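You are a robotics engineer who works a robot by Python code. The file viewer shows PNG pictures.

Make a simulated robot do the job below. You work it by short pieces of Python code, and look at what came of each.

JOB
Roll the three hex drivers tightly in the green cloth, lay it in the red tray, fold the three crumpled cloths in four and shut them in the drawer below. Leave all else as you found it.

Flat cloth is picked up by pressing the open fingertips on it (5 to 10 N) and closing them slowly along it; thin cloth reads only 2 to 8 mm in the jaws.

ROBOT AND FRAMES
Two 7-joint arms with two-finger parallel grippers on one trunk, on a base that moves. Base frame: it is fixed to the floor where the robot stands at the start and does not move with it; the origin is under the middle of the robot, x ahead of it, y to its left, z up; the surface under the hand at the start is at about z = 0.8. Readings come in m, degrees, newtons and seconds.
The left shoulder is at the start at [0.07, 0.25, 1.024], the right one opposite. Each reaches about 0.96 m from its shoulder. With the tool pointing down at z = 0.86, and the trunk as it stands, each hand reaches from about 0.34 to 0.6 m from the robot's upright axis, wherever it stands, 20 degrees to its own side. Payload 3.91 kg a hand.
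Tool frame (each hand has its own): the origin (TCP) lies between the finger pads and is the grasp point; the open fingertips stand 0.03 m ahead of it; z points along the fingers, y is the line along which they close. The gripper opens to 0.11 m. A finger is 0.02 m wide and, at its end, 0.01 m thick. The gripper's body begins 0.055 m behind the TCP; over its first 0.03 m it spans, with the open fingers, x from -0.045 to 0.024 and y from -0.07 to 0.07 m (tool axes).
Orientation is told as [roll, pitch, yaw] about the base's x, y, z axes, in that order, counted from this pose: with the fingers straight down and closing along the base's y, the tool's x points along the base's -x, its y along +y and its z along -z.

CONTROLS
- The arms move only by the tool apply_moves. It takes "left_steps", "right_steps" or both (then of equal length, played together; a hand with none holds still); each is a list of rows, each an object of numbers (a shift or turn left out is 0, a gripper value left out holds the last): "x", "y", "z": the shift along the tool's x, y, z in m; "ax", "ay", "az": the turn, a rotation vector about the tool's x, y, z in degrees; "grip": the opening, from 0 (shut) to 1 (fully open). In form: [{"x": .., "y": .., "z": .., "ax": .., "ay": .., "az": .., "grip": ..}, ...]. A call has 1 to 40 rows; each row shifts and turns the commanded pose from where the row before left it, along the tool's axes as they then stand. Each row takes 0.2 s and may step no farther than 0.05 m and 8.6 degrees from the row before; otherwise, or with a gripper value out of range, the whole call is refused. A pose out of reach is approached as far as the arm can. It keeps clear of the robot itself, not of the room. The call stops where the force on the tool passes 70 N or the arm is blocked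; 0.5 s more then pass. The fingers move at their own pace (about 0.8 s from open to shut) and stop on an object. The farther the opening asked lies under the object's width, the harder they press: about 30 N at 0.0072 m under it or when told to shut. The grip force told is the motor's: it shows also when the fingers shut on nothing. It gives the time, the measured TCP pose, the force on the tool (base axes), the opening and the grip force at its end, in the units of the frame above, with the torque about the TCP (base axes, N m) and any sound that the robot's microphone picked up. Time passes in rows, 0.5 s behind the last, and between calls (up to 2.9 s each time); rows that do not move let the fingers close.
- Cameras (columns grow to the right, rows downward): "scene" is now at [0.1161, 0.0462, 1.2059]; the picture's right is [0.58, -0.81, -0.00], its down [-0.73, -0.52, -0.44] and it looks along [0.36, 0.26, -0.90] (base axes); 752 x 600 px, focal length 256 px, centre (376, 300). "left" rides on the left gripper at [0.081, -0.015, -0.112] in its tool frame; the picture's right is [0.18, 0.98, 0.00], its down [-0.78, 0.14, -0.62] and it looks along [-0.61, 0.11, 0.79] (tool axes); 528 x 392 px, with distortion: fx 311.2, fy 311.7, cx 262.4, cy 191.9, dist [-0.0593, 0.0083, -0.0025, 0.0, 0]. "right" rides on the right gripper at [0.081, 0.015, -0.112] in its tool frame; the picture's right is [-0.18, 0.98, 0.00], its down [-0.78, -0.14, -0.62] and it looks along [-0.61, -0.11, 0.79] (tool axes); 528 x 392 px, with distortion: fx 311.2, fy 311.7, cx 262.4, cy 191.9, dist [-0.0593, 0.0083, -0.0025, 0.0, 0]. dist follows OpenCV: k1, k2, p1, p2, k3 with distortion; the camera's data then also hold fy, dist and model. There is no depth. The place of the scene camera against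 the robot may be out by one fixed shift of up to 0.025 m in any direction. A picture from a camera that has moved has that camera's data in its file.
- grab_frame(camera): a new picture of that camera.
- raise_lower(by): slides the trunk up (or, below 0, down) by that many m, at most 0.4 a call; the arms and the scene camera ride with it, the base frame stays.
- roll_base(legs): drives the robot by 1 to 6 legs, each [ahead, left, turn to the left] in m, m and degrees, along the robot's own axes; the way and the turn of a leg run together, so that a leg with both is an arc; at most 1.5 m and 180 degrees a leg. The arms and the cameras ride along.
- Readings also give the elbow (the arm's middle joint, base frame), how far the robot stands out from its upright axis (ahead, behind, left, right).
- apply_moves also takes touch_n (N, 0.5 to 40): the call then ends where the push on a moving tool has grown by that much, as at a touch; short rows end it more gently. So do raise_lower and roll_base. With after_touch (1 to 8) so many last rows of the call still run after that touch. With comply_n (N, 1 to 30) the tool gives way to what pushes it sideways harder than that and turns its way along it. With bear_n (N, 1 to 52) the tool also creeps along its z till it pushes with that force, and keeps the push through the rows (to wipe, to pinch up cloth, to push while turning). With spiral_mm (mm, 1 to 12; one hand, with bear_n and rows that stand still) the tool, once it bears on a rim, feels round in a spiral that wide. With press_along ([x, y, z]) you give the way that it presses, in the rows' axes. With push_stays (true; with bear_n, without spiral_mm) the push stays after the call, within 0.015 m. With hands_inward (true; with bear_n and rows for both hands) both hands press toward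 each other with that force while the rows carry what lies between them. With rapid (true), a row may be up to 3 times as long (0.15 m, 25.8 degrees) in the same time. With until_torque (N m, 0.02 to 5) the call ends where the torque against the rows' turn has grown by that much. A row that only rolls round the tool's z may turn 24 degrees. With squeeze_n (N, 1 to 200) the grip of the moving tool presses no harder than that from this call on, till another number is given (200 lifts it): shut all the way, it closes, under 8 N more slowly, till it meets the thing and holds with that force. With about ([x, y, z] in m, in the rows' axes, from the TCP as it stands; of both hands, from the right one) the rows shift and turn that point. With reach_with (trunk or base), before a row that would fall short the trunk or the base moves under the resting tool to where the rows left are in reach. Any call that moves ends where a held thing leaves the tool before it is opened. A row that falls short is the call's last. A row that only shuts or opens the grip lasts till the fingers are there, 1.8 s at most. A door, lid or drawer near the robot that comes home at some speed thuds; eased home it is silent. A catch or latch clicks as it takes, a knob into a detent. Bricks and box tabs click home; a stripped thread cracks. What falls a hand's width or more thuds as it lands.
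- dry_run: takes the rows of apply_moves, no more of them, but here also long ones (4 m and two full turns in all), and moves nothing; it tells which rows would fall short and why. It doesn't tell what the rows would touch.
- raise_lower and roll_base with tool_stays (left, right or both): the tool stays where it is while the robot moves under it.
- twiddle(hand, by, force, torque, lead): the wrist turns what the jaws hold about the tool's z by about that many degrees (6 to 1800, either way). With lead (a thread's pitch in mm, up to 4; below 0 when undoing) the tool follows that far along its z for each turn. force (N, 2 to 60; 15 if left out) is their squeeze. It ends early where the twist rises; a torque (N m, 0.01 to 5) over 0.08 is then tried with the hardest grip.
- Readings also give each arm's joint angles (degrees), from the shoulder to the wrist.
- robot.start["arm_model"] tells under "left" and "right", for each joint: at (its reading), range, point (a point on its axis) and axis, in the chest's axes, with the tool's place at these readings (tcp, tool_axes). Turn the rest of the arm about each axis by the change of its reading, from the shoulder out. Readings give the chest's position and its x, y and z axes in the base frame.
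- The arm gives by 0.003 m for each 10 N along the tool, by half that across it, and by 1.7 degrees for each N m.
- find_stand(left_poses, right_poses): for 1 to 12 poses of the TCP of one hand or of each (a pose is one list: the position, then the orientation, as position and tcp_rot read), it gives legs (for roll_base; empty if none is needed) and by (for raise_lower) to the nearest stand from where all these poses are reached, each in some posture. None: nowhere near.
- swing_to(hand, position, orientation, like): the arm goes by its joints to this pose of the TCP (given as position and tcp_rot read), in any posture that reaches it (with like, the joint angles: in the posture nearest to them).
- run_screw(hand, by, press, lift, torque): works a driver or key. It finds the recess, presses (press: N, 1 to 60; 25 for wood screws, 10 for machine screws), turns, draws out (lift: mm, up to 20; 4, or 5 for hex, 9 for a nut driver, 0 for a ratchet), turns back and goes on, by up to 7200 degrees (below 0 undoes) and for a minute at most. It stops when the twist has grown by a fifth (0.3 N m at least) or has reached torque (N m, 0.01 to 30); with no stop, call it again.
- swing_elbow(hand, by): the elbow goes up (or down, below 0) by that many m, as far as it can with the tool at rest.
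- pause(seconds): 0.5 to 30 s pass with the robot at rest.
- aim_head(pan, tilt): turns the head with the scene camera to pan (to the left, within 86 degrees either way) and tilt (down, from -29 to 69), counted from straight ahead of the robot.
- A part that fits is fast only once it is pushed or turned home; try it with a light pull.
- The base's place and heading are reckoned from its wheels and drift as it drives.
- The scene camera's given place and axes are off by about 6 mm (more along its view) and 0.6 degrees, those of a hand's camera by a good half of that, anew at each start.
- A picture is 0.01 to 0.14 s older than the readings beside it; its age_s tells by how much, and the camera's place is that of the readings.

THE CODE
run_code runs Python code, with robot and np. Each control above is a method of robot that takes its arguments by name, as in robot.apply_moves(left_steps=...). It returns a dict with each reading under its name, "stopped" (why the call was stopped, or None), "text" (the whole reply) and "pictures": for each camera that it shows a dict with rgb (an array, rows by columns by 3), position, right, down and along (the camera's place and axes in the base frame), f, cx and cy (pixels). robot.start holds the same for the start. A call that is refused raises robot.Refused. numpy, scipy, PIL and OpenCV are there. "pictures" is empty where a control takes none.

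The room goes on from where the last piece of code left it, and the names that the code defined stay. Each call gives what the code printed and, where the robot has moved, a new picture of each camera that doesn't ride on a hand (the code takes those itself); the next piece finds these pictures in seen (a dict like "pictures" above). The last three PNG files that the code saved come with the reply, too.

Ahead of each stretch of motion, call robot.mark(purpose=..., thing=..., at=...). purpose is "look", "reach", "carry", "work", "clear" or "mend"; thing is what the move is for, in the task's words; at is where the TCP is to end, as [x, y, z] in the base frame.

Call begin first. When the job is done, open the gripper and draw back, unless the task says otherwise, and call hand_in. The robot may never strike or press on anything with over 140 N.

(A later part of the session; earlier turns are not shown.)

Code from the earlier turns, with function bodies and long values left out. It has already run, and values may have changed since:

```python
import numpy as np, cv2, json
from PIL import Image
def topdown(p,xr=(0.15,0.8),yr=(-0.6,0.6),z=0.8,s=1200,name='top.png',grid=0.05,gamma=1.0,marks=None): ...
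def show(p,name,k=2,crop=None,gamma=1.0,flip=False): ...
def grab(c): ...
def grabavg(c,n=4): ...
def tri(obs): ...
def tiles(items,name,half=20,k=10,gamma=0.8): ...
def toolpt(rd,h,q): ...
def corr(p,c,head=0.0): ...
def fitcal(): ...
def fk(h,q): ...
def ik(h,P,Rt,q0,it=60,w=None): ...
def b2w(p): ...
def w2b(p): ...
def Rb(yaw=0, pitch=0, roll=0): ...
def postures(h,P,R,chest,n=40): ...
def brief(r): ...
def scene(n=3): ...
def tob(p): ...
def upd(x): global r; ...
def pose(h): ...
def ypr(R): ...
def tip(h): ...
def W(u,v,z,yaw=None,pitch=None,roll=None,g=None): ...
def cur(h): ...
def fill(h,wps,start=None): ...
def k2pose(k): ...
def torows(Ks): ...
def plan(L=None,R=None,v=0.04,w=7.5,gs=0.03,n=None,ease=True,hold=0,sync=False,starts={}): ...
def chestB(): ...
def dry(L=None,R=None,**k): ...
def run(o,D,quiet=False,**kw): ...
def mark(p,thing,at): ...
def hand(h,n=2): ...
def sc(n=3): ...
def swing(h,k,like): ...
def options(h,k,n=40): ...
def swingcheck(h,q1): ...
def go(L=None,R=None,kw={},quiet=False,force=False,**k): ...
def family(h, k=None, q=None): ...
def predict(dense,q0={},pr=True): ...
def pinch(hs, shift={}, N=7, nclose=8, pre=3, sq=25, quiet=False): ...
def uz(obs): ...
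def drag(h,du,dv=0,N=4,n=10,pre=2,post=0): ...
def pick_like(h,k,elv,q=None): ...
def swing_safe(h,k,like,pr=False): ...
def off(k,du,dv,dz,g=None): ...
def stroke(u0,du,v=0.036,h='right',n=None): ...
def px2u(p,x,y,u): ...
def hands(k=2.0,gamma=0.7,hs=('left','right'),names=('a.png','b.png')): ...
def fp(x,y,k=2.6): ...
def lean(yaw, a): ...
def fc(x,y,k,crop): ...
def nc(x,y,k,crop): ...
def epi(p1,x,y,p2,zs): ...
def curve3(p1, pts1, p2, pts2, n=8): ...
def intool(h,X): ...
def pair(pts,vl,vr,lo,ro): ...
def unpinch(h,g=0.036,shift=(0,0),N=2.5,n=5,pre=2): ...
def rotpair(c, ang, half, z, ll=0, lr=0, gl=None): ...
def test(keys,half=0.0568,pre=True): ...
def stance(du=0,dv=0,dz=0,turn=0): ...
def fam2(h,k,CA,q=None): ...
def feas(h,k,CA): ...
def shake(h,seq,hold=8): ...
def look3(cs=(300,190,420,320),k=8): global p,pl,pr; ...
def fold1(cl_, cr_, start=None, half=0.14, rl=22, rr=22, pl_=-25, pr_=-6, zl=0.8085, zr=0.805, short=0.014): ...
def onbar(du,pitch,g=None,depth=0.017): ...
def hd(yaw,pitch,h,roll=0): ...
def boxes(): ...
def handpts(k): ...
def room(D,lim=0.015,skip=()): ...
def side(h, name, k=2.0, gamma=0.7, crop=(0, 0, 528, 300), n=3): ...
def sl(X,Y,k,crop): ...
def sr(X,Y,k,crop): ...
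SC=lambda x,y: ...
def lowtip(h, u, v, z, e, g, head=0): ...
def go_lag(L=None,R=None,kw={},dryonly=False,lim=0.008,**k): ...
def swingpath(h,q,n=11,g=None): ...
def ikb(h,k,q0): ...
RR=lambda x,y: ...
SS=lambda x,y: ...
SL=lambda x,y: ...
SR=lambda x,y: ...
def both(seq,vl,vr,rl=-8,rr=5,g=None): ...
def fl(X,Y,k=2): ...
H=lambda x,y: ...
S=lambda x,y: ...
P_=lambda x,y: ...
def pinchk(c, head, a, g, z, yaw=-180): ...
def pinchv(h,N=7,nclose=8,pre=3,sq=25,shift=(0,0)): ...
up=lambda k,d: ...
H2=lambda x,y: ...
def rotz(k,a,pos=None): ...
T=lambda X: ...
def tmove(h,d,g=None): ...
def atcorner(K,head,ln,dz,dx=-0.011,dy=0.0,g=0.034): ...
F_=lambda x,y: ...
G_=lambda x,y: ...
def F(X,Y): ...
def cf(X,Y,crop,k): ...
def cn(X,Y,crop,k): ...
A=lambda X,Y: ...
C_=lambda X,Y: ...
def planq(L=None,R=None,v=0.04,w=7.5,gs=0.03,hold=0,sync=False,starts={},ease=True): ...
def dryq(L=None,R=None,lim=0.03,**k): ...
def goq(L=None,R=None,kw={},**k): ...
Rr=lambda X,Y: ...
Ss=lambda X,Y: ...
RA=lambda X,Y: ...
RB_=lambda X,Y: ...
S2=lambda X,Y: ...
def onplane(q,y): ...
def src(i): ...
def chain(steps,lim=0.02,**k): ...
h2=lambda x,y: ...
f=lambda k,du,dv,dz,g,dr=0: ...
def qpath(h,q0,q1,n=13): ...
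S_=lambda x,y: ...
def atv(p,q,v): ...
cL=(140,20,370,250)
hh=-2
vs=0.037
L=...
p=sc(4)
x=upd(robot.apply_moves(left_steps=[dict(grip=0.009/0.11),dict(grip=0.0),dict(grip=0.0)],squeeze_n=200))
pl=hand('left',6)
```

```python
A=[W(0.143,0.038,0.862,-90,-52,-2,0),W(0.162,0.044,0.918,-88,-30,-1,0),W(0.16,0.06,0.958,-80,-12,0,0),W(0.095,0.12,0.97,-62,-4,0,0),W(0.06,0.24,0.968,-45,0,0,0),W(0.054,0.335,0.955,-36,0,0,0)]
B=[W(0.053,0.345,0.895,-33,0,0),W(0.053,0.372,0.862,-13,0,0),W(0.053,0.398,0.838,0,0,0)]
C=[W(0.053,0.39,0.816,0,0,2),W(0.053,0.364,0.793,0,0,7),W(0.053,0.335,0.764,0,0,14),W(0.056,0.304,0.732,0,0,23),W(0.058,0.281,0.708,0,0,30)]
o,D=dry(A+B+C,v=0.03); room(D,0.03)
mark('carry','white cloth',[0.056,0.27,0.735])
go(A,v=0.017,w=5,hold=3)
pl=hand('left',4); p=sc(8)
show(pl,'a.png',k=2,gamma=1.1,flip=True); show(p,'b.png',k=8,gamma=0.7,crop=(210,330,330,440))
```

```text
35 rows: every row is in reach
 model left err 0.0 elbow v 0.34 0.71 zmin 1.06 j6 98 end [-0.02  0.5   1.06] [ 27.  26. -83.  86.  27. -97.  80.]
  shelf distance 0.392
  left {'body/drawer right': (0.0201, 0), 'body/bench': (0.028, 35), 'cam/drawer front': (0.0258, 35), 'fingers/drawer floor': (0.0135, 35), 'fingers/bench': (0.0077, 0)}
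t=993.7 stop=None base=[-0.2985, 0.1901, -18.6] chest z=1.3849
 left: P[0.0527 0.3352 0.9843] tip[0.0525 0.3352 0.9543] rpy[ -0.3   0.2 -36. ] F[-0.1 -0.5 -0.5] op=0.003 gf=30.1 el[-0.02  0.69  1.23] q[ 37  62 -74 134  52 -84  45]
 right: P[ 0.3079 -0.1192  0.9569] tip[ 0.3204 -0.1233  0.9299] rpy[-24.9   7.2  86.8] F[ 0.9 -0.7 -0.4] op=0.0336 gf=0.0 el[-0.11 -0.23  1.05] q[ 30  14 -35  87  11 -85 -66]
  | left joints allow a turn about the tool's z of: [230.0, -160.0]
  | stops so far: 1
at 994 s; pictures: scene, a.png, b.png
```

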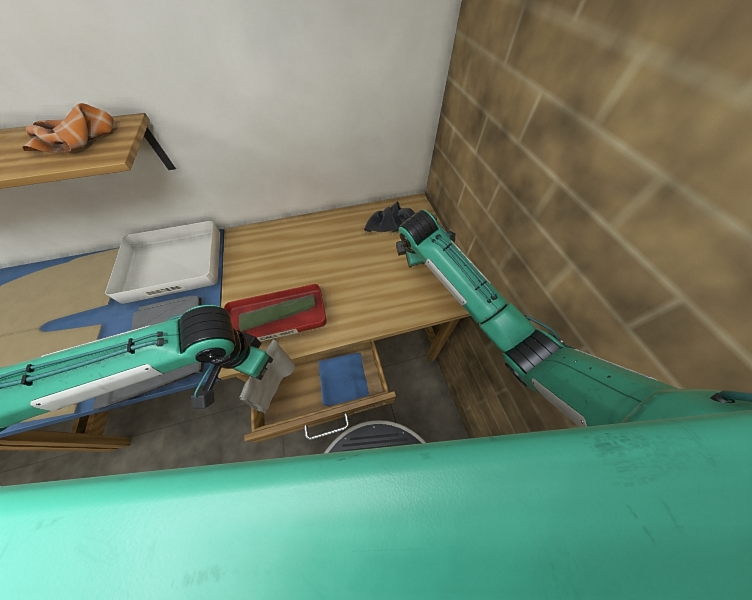

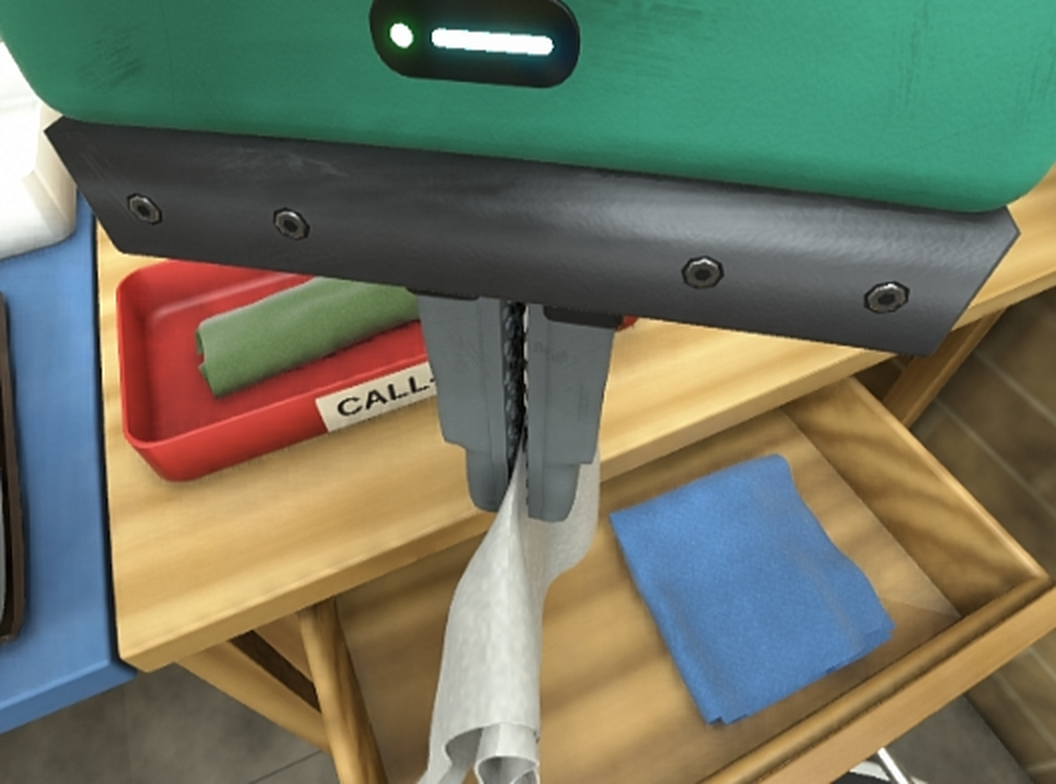

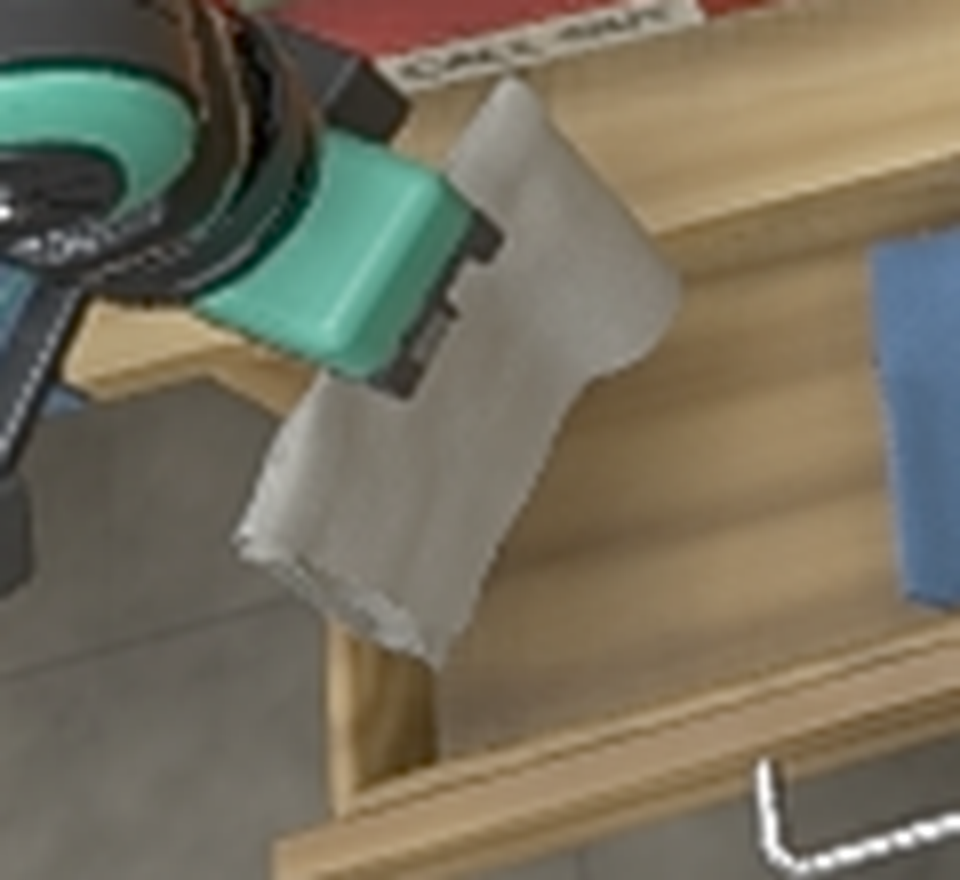

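```python
go(B,v=0.014,w=5,hold=2)
pl=hand('left',4); p=sc(8)
show(pl,'a.png',k=2,gamma=1.1,flip=True); show(p,'b.png',k=8,gamma=0.7,crop=(200,330,330,450))
```

```text
t=996.9 stop=None base=[-0.2985, 0.1901, -18.6] chest z=1.3851
 left: P[0.054  0.3981 0.868 ] tip[0.054 0.398 0.838] rpy[-0.1  0.   0.2] F[ 0.5 -0.3 -0.4] op=0.003 gf=29.9 el[-0.07  0.71  1.22] q[ 23  65 -72 120  42 -67  72]
 right: P[ 0.3079 -0.1191  0.9569] tip[ 0.3204 -0.1232  0.9299] rpy[-24.9   7.2  86.8] F[ 0.9 -0.8 -0.4] op=0.0336 gf=0.1 el[-0.11 -0.23  1.05] q[ 30  14 -35  87  11 -85 -66]
  | left joints allow a turn about the tool's z of: [270.0, -180.0]
  | stops so far: 1
at 997 s; pictures: scene, a.png, b.png
```

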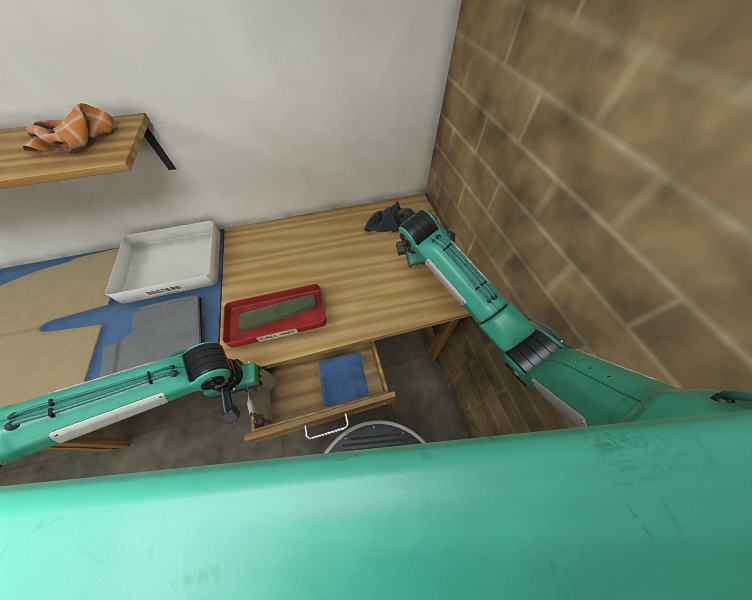

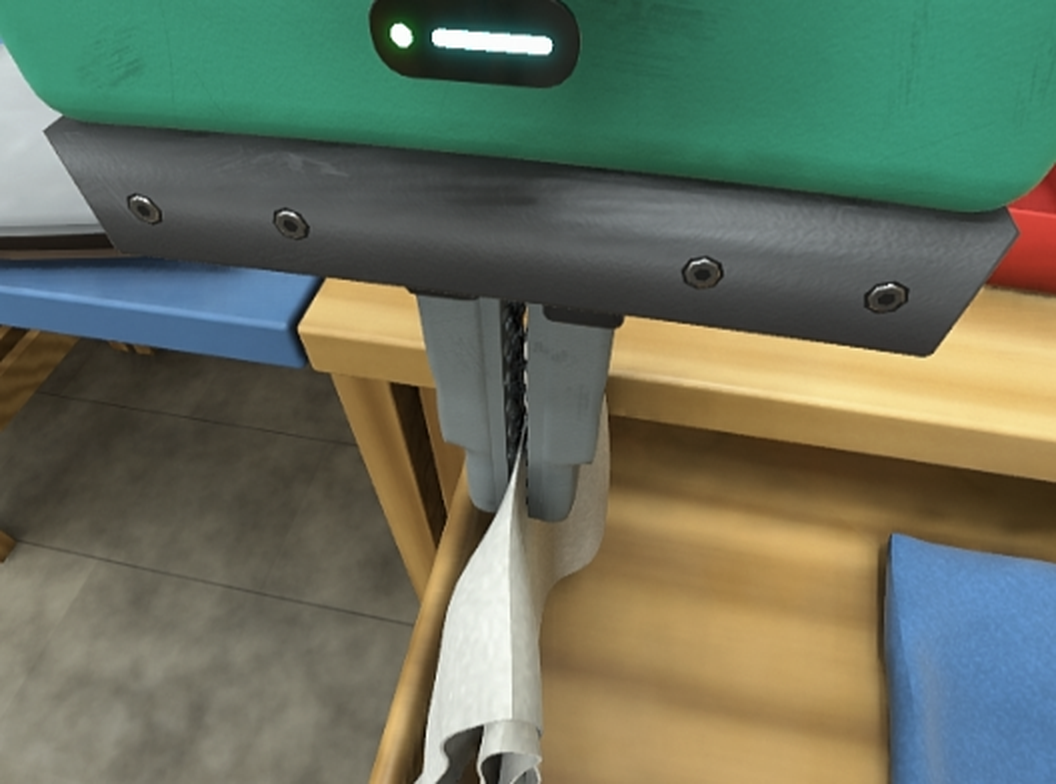

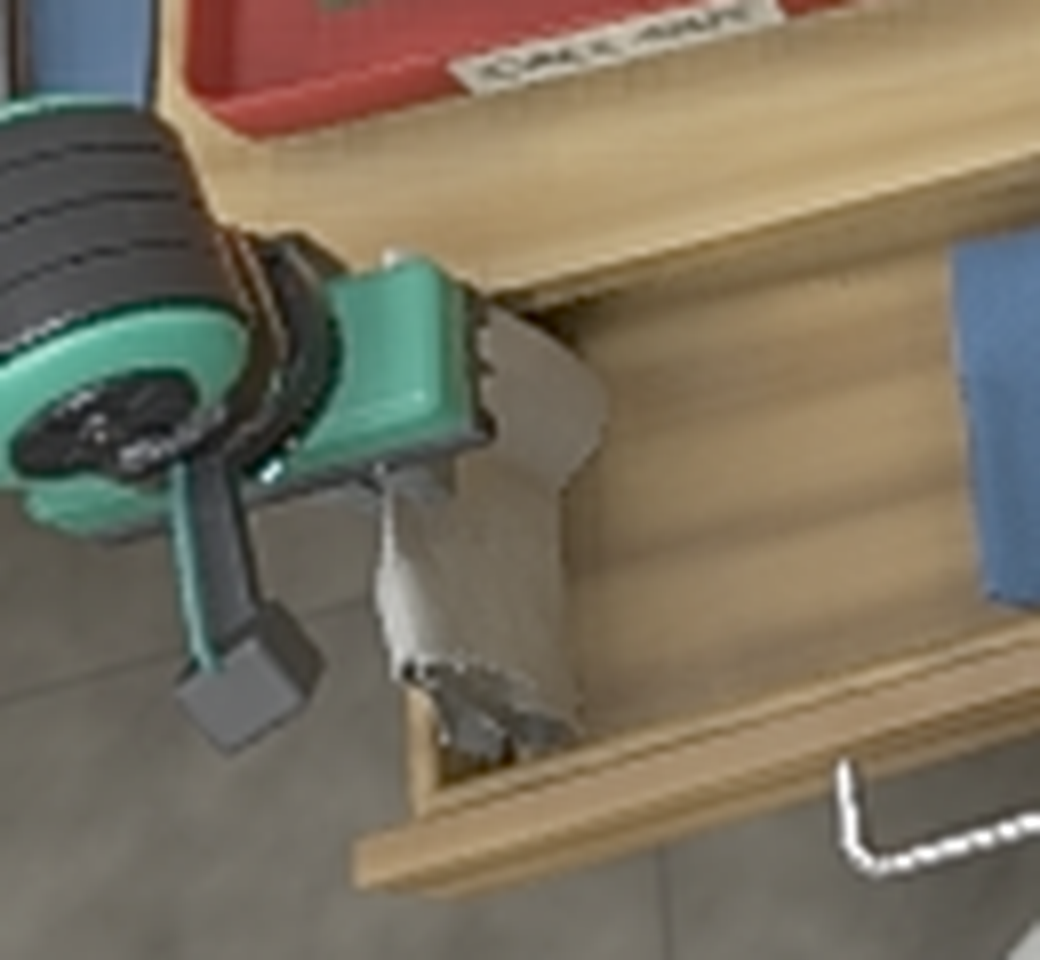

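```python
C=[W(0.054,0.392,0.818,0,0,2),W(0.054,0.365,0.797,0,0,7),W(0.054,0.334,0.768,0,0,14),W(0.056,0.302,0.734,0,0,23),W(0.058,0.277,0.708,0,0,30)]
o,D=dry(C,v=0.014); room(D,0.03)
go(C,v=0.013,w=5,hold=1)
pl=hand('left',4); p=sc(8)
show(pl,'a.png',k=2,gamma=1.1,flip=True); show(p,'b.png',k=8,gamma=0.7,crop=(230,330,370,450))
```

```text
16 rows: every row is in reach
 model left err 0.0001 elbow v 0.49 0.71 zmin 1.06 j6 97 end [-0.01  0.49  1.06] [ 27.  25. -83.  85.  27. -97.  80.]
  shelf distance 0.489
  left {'body/bench': (0.028, 16), 'cam/drawer front': (0.0258, 16), 'fingers/drawer floor': (0.0135, 16)}
t=1001.5 stop=None base=[-0.2985, 0.1901, -18.6] chest z=1.3851
 left: P[0.0584 0.2615 0.7336] tip[0.0586 0.2764 0.7076] rpy[29.8 -0.4  0. ] F[-0.  -0.5 -0.8] op=0.003 gf=29.5 el[-0.01  0.5   1.06] q[ 28  25 -84  86  27 -97  81]
 right: P[ 0.308  -0.1199  0.9567] tip[ 0.3204 -0.124   0.9297] rpy[-24.9   7.2  86.8] F[ 0.8 -0.5 -0.4] op=0.0336 gf=0.1 el[-0.11 -0.23  1.05] q[ 30  14 -35  87  11 -85 -66]
  | left joints allow a turn about the tool's z of: [280.0, -140.0]
  | stops so far: 1
at 1002 s; pictures: scene, a.png, b.png
```

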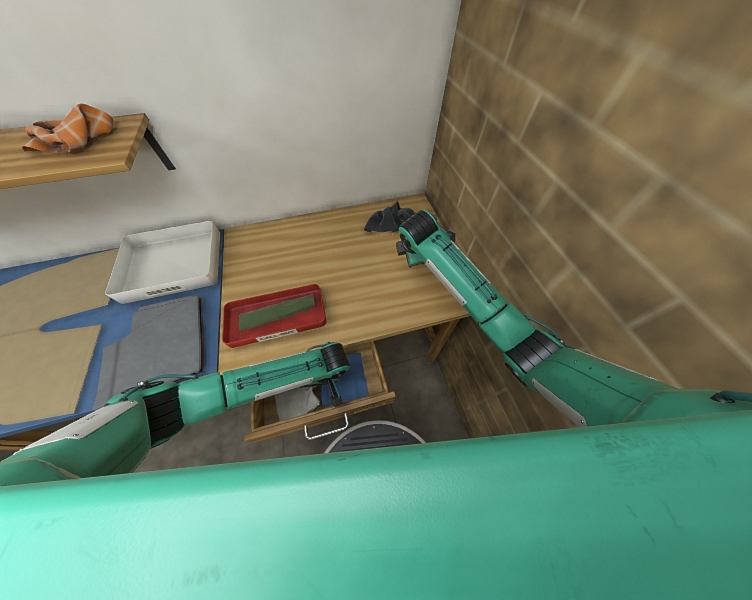

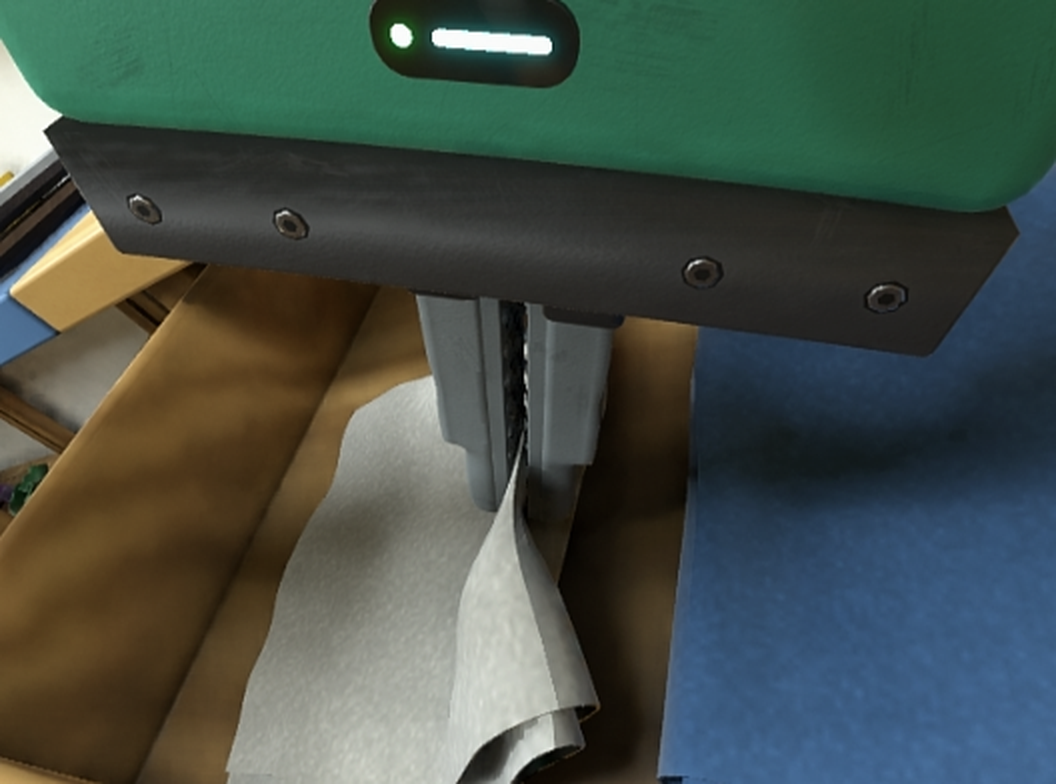

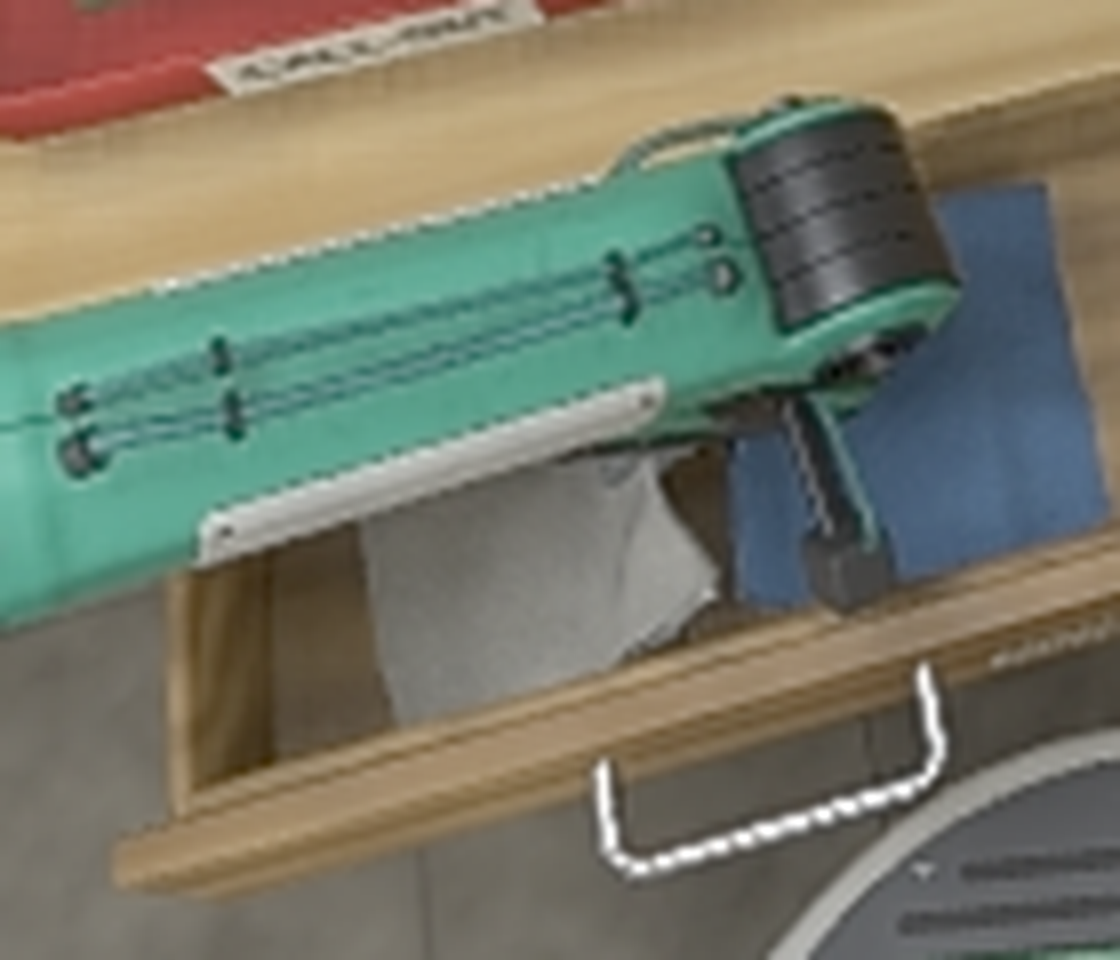

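```python
Cw=[W(0.058,0.276,0.711,0,0,30,0.013),W(0.058,0.265,0.717,0,0,30,0.021),W(0.058,0.247,0.724,0,0,29,0.025),W(0.057,0.24,0.765,0,0,20,0.03),W(0.055,0.255,0.845,0,0,5,0.03)]
o,D=dry(Cw,v=0.014,gs=0.005); room(D,0.03)
mark('clear','white cloth',[0.055,0.255,0.875])
go(Cw,v=0.016,gs=0.005,w=5,hold=1)
pl=hand('left',4); p=sc(8)
show(pl,'a.png',k=2,gamma=1.1,flip=True); show(p,'b.png',k=8,gamma=0.7,crop=(230,330,370,450)); topdown(pl,(-0.06,0.2),(0.03,0.46),0.695,2400,'c.png',0.02,1.0)
```

```text
17 rows: every row is in reach
 model left err 0.0001 elbow v 0.48 0.6 zmin 1.06 j6 99 end [-0.02  0.6   1.11] [ 28.  42. -73. 117.  37. -90.  81.]
  shelf distance 0.512
  left {'body/bench': (0.0279, 0), 'cam/drawer front': (0.0249, 0), 'fingers/drawer floor': (0.0125, 2)}
t=1004.9 stop=None base=[-0.2985, 0.1901, -18.6] chest z=1.3851
 left: P[0.0553 0.2523 0.876 ] tip[0.0551 0.2551 0.8461] rpy[ 5.4  0.3 -0.3] F[ 0.1 -0.7 -0.5] op=0.0291 gf=0.0 el[-0.02  0.6   1.11] q[ 27  41 -72 117  37 -91  80]
 right: P[ 0.3079 -0.1196  0.9568] tip[ 0.3203 -0.1237  0.9298] rpy[-24.9   7.2  86.8] F[ 0.8 -0.3 -0.4] op=0.0336 gf=0.0 el[-0.11 -0.23  1.05] q[ 30  14 -35  87  11 -85 -66]
  | left joints allow a turn about the tool's z of: [290.0, -160.0]
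  | stops so far: 1
at 1005 s; pictures: scene, a.png, b.png, c.png
```

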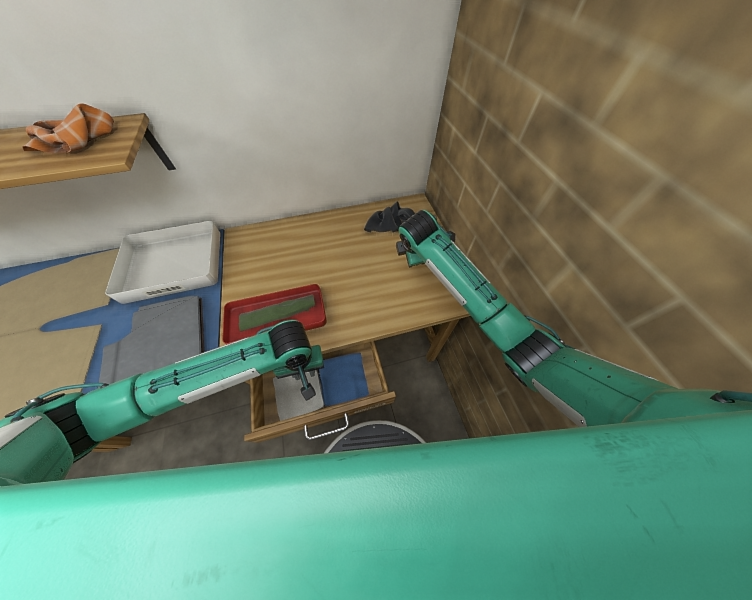

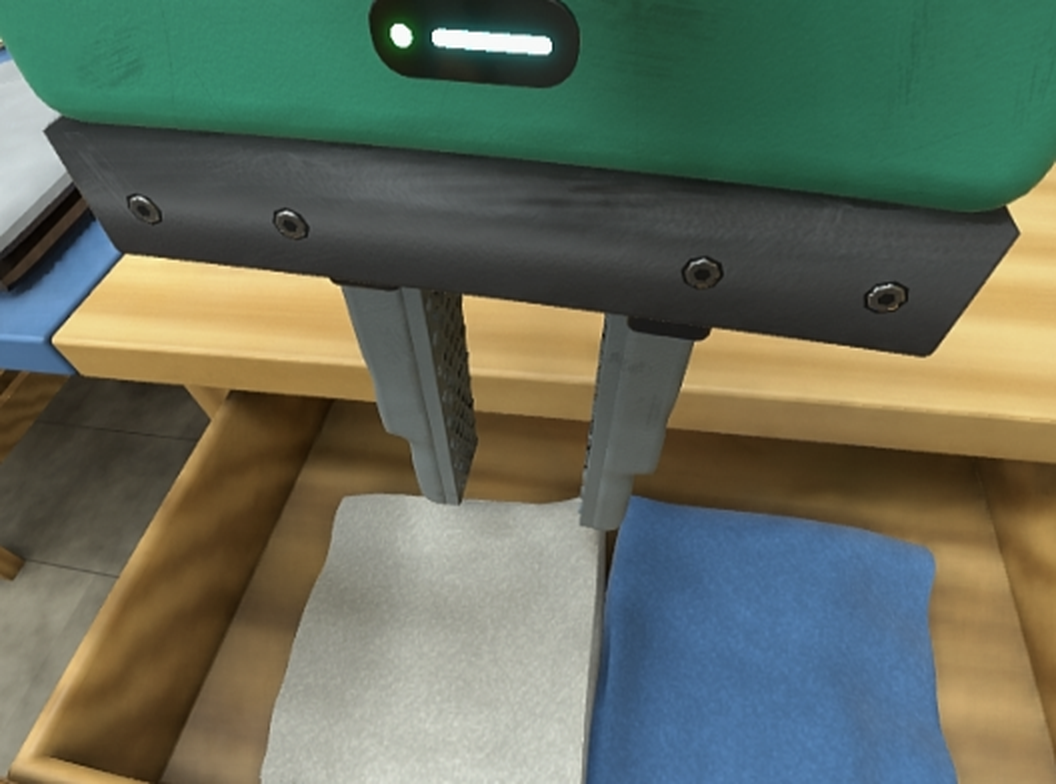

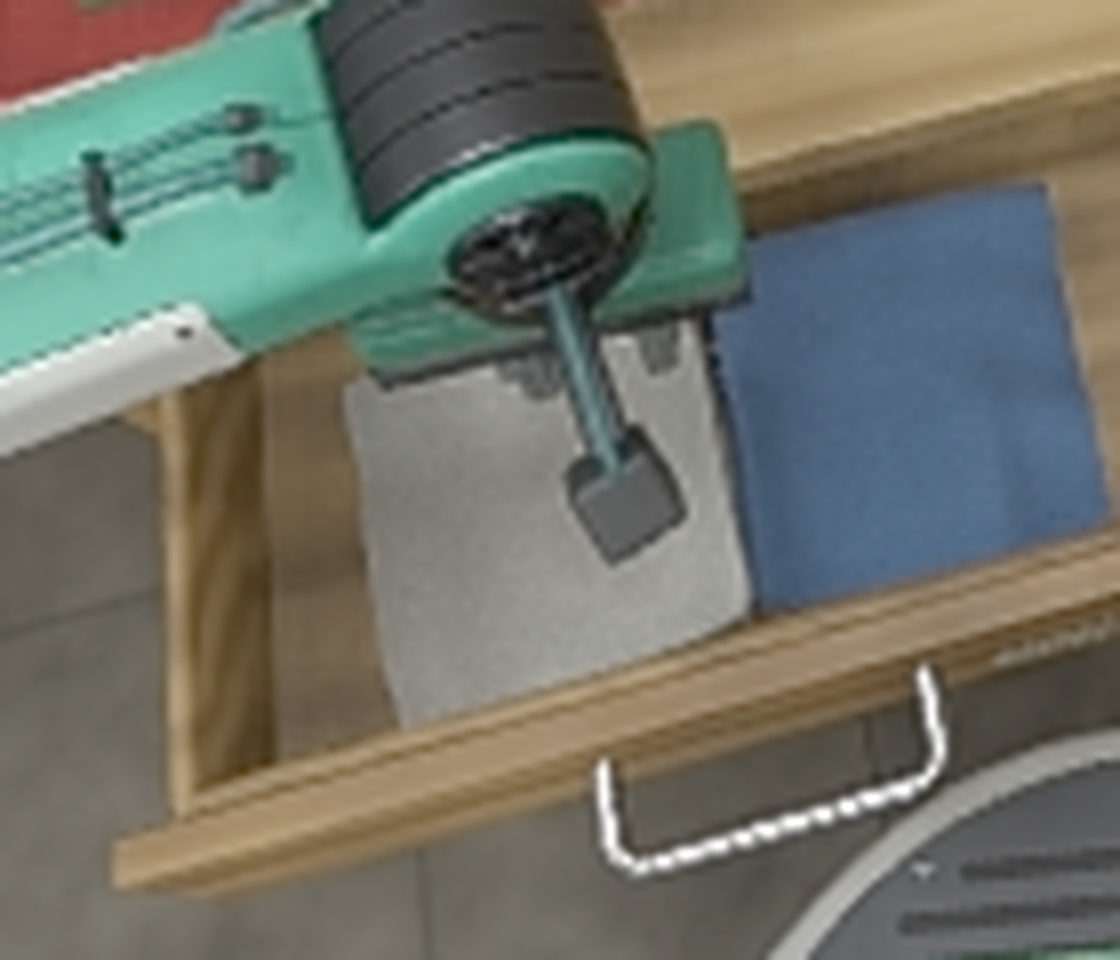

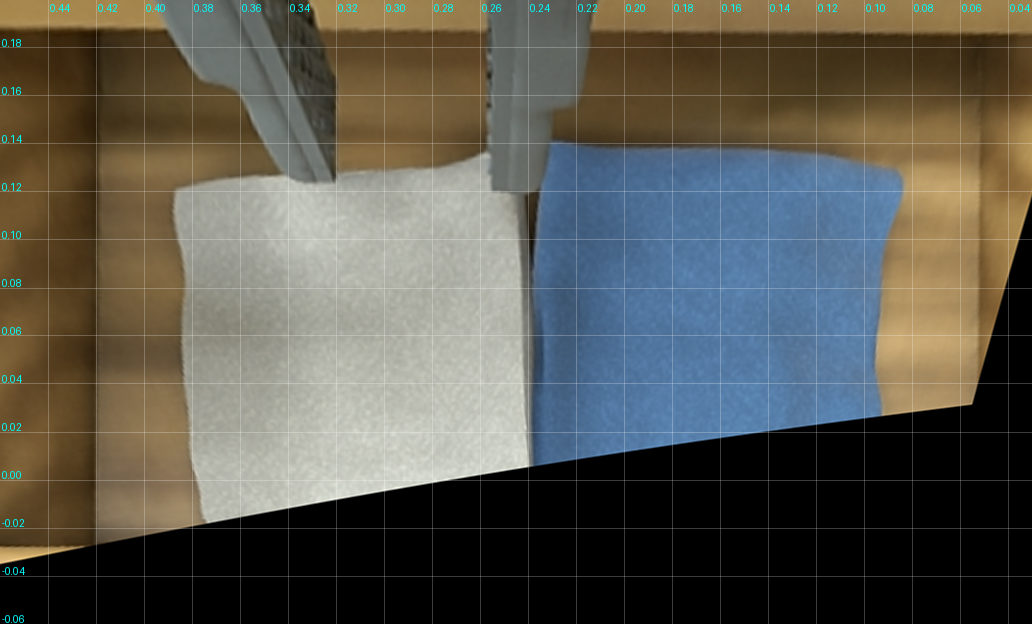

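```python
p=sc(16); pr=hand('right',6)
show(p,'a.png',k=12,gamma=0.5,crop=(355,190,435,250)); show(pr,'b.png',k=2,gamma=0.7,flip=True); topdown(p,(0.5,0.78),(-0.3,0.0),0.803,3000,'c.png',0.02,0.5)
```

```text
at 1005 s; pictures: a.png, b.png, c.png
```

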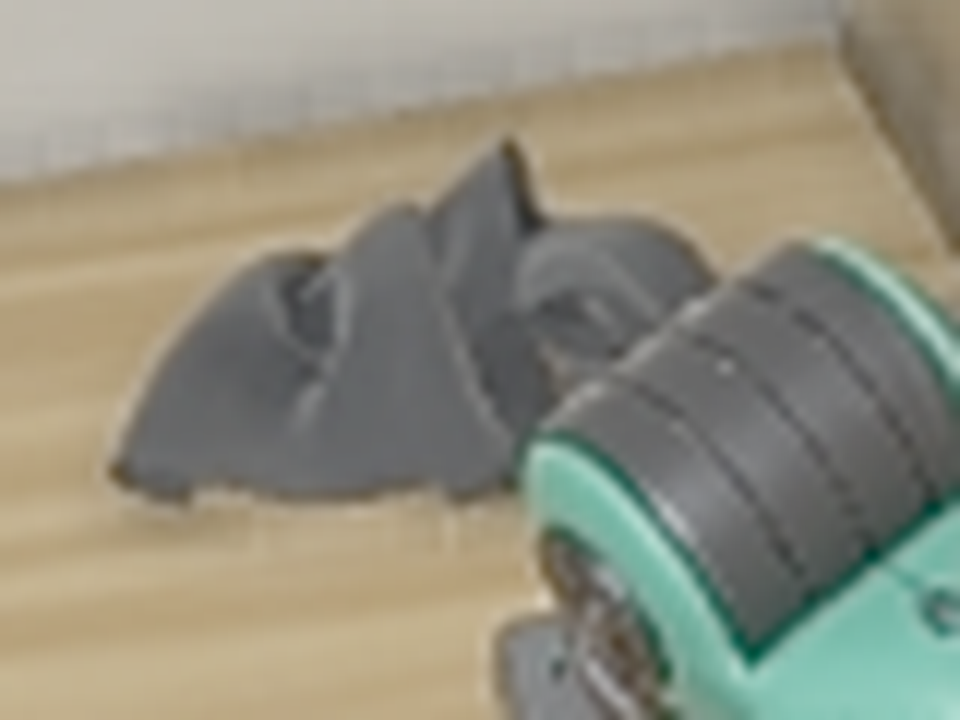

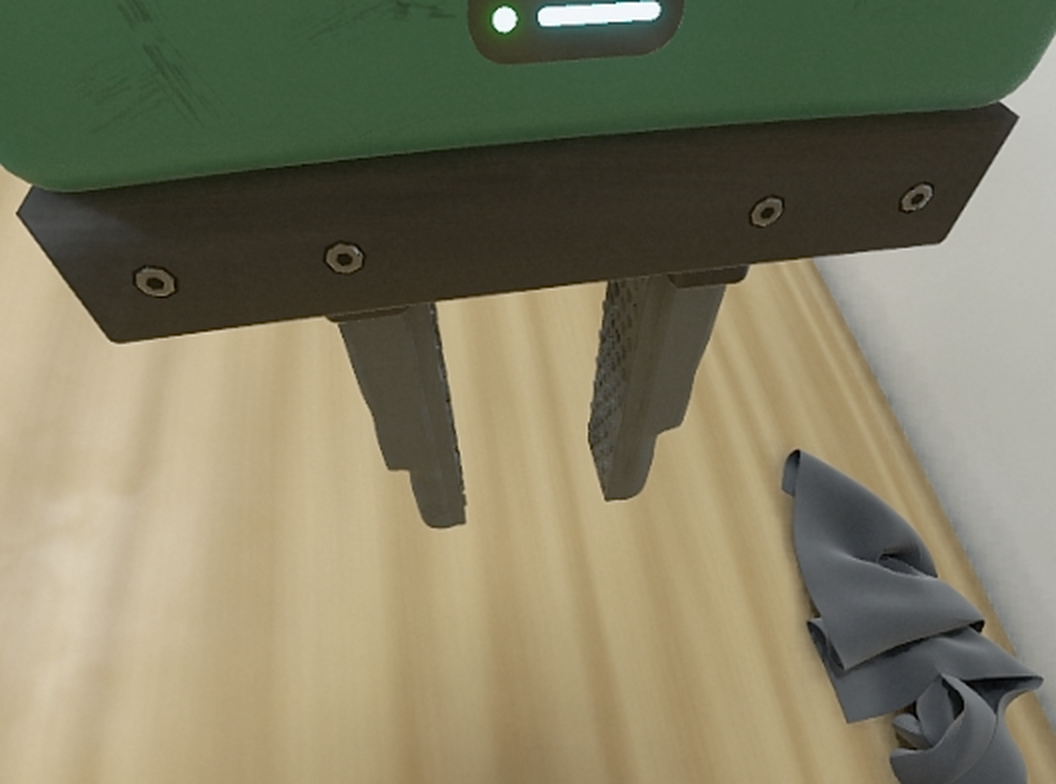

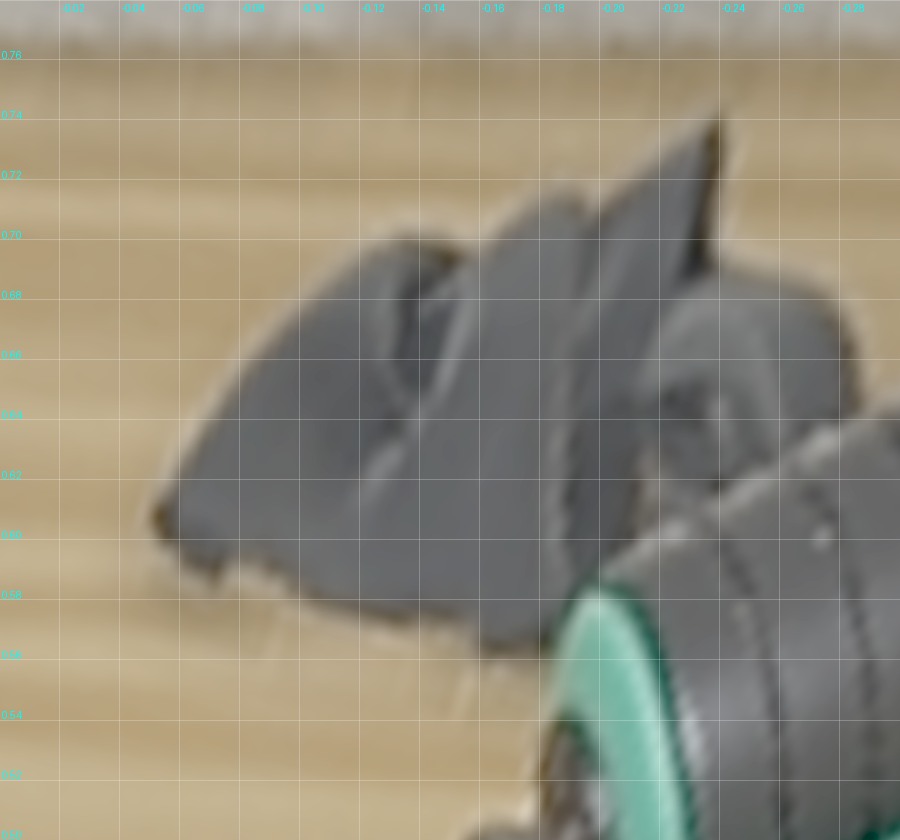

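```python
pr=hand('right',10); prB=pr; pB=p
im=Image.fromarray((255*np.clip(pr['rgb']/255.*1.5,0,1)**0.8).astype(np.uint8)).crop((0,0,160,180)).resize((1120,1260),Image.LANCZOS).rotate(180); im.save('a.png')
topdown(pr,(0.5,0.78),(-0.3,0.0),0.803,3000,'c.png',0.02,0.6)
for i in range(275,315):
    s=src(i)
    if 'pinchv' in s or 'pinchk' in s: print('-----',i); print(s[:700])
```

```text
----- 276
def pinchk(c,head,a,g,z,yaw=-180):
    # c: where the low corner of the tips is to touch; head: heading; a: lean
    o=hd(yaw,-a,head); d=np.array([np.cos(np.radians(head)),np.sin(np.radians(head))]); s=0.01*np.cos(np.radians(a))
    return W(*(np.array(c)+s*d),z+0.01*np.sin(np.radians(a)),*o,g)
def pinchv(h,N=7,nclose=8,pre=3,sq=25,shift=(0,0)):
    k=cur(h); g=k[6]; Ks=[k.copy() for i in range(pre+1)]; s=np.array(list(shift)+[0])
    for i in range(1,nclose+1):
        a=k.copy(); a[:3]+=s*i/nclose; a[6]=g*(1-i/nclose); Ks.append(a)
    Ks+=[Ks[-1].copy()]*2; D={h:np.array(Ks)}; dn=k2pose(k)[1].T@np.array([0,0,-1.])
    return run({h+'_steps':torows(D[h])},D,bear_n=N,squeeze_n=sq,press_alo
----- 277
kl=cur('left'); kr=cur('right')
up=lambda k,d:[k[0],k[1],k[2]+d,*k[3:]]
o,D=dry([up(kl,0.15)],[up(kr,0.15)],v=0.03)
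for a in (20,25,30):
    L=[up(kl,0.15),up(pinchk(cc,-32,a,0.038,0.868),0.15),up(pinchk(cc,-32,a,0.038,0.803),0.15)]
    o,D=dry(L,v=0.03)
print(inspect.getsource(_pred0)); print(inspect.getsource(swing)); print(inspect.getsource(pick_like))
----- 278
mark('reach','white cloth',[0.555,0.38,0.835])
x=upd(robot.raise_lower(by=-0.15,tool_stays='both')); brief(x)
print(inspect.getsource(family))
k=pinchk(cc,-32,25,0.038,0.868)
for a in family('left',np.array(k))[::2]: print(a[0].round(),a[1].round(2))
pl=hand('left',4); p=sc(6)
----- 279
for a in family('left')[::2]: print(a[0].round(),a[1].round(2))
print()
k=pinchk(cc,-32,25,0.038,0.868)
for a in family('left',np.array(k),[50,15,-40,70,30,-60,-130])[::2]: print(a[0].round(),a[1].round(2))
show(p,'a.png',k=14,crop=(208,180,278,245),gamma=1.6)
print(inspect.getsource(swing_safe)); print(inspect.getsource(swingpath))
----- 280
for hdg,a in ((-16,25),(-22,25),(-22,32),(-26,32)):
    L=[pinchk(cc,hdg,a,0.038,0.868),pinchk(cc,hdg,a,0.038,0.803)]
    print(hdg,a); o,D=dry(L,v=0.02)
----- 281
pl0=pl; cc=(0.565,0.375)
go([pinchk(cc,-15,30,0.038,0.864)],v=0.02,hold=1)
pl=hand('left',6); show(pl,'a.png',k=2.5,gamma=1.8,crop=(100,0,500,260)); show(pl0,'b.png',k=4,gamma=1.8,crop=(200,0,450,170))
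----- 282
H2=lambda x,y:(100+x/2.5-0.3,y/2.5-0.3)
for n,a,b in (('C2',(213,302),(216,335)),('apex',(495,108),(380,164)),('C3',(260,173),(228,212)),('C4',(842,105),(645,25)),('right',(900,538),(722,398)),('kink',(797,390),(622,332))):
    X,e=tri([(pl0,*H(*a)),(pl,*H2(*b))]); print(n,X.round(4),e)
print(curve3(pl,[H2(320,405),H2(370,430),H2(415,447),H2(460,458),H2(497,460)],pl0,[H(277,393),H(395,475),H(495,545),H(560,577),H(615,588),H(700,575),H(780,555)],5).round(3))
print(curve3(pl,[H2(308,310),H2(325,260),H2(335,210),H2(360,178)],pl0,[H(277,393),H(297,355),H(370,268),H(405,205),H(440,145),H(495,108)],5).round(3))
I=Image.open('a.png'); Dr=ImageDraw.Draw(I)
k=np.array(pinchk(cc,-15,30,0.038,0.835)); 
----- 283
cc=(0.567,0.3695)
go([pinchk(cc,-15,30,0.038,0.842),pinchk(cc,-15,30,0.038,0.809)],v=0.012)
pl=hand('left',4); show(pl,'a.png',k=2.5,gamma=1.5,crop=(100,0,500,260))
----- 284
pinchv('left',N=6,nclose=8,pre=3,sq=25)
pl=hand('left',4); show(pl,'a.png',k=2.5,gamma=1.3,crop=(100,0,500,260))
at 1005 s; pictures: a.png, c.png
```

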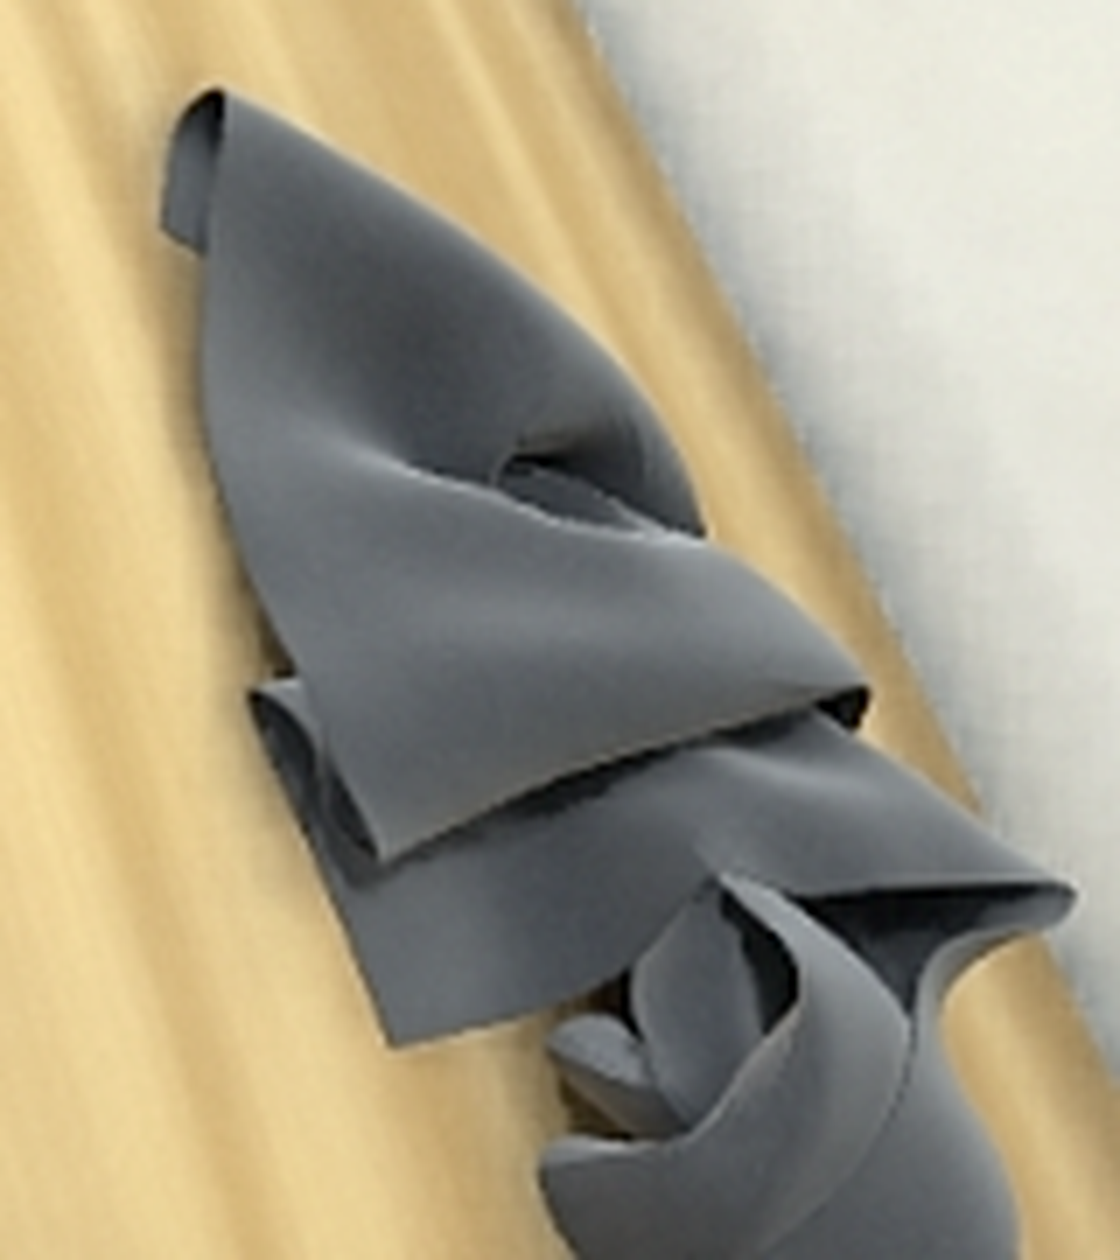

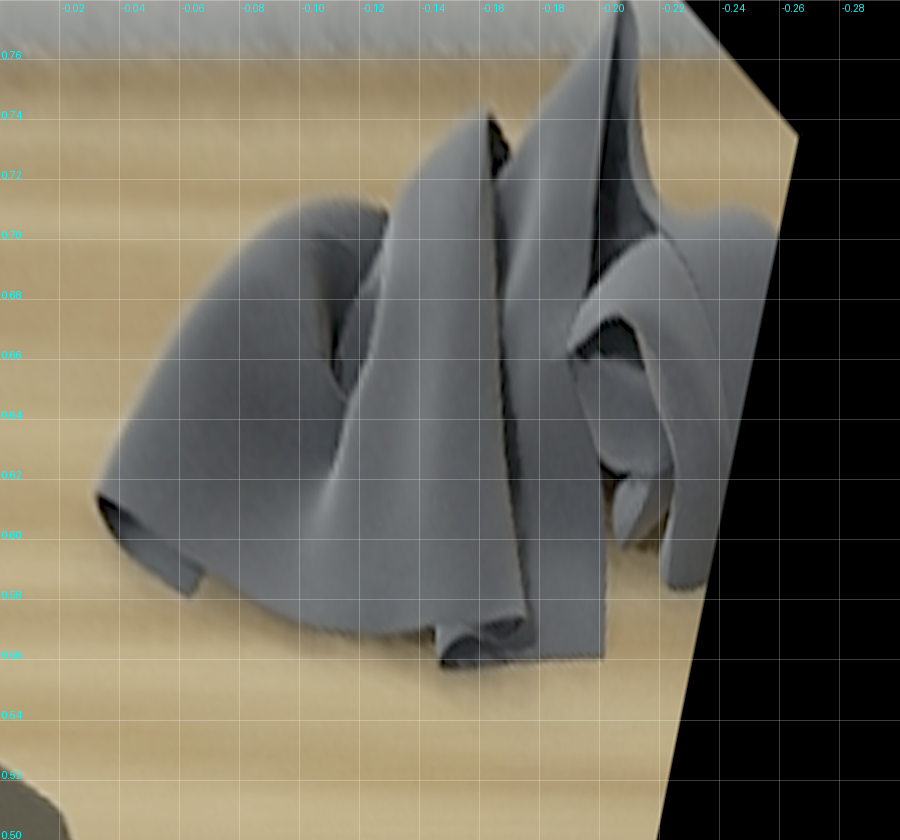

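```python
for dz in (-0.2,-0.24,-0.28):
    CA=stance(dz=dz)
    print(dz,[ (a,feas('right',np.array(pinchk((0.572,-0.186),0,a,0.038,0.802,yaw=180)),CA)) for a in (35,42,50)])
Rw=[W(0.37,-0.14,0.92,135,-38,-5,0.02),W(0.41,-0.16,0.91,180,-48,0,0.012)]
Lw=[W(0.13,0.27,0.93,-15,-25,-12,0.034),W(0.28,0.27,1.02,*hd(0,-62,-55),0.034)]
o,D=dryq(Lw,Rw,v=0.035)
```

```text
-0.2 [(35, 'NO(0.015)'), (42, 'wall/j6'), (50, 'ok J4=32 ev[-0.24,-0.21]')]
-0.24 [(35, 'wall/j6'), (42, 'ok J4=29 ev[-0.23,-0.21]'), (50, 'ok J4=39 ev[-0.25,-0.22]')]
-0.28 [(35, 'ok J4=19 ev[-0.13,-0.11]'), (42, 'ok J4=35 ev[-0.25,-0.21]'), (50, 'ok J4=44 ev[-0.24,-0.23]')]
14 rows: every row is in reach
 model left err 0.0001 elbow v 0.59 0.71 zmin 1.11 j6 91 end [-0.02  0.71  1.27] [ 48.  68. -82. 112.  27.  -7.  37.]
 model right err 0.0001 elbow v -0.33 -0.23 zmin 1.05 j6 85 end [-0.08 -0.33  1.13] [  44.   27.  -63.   74.   17.  -42. -133.]
 GUARD ['right elbow at wall']
  shelf distance 0.358
  left {}
  right {}
  hands apart 0.257 0
at 1005 s; pictures: scene
```

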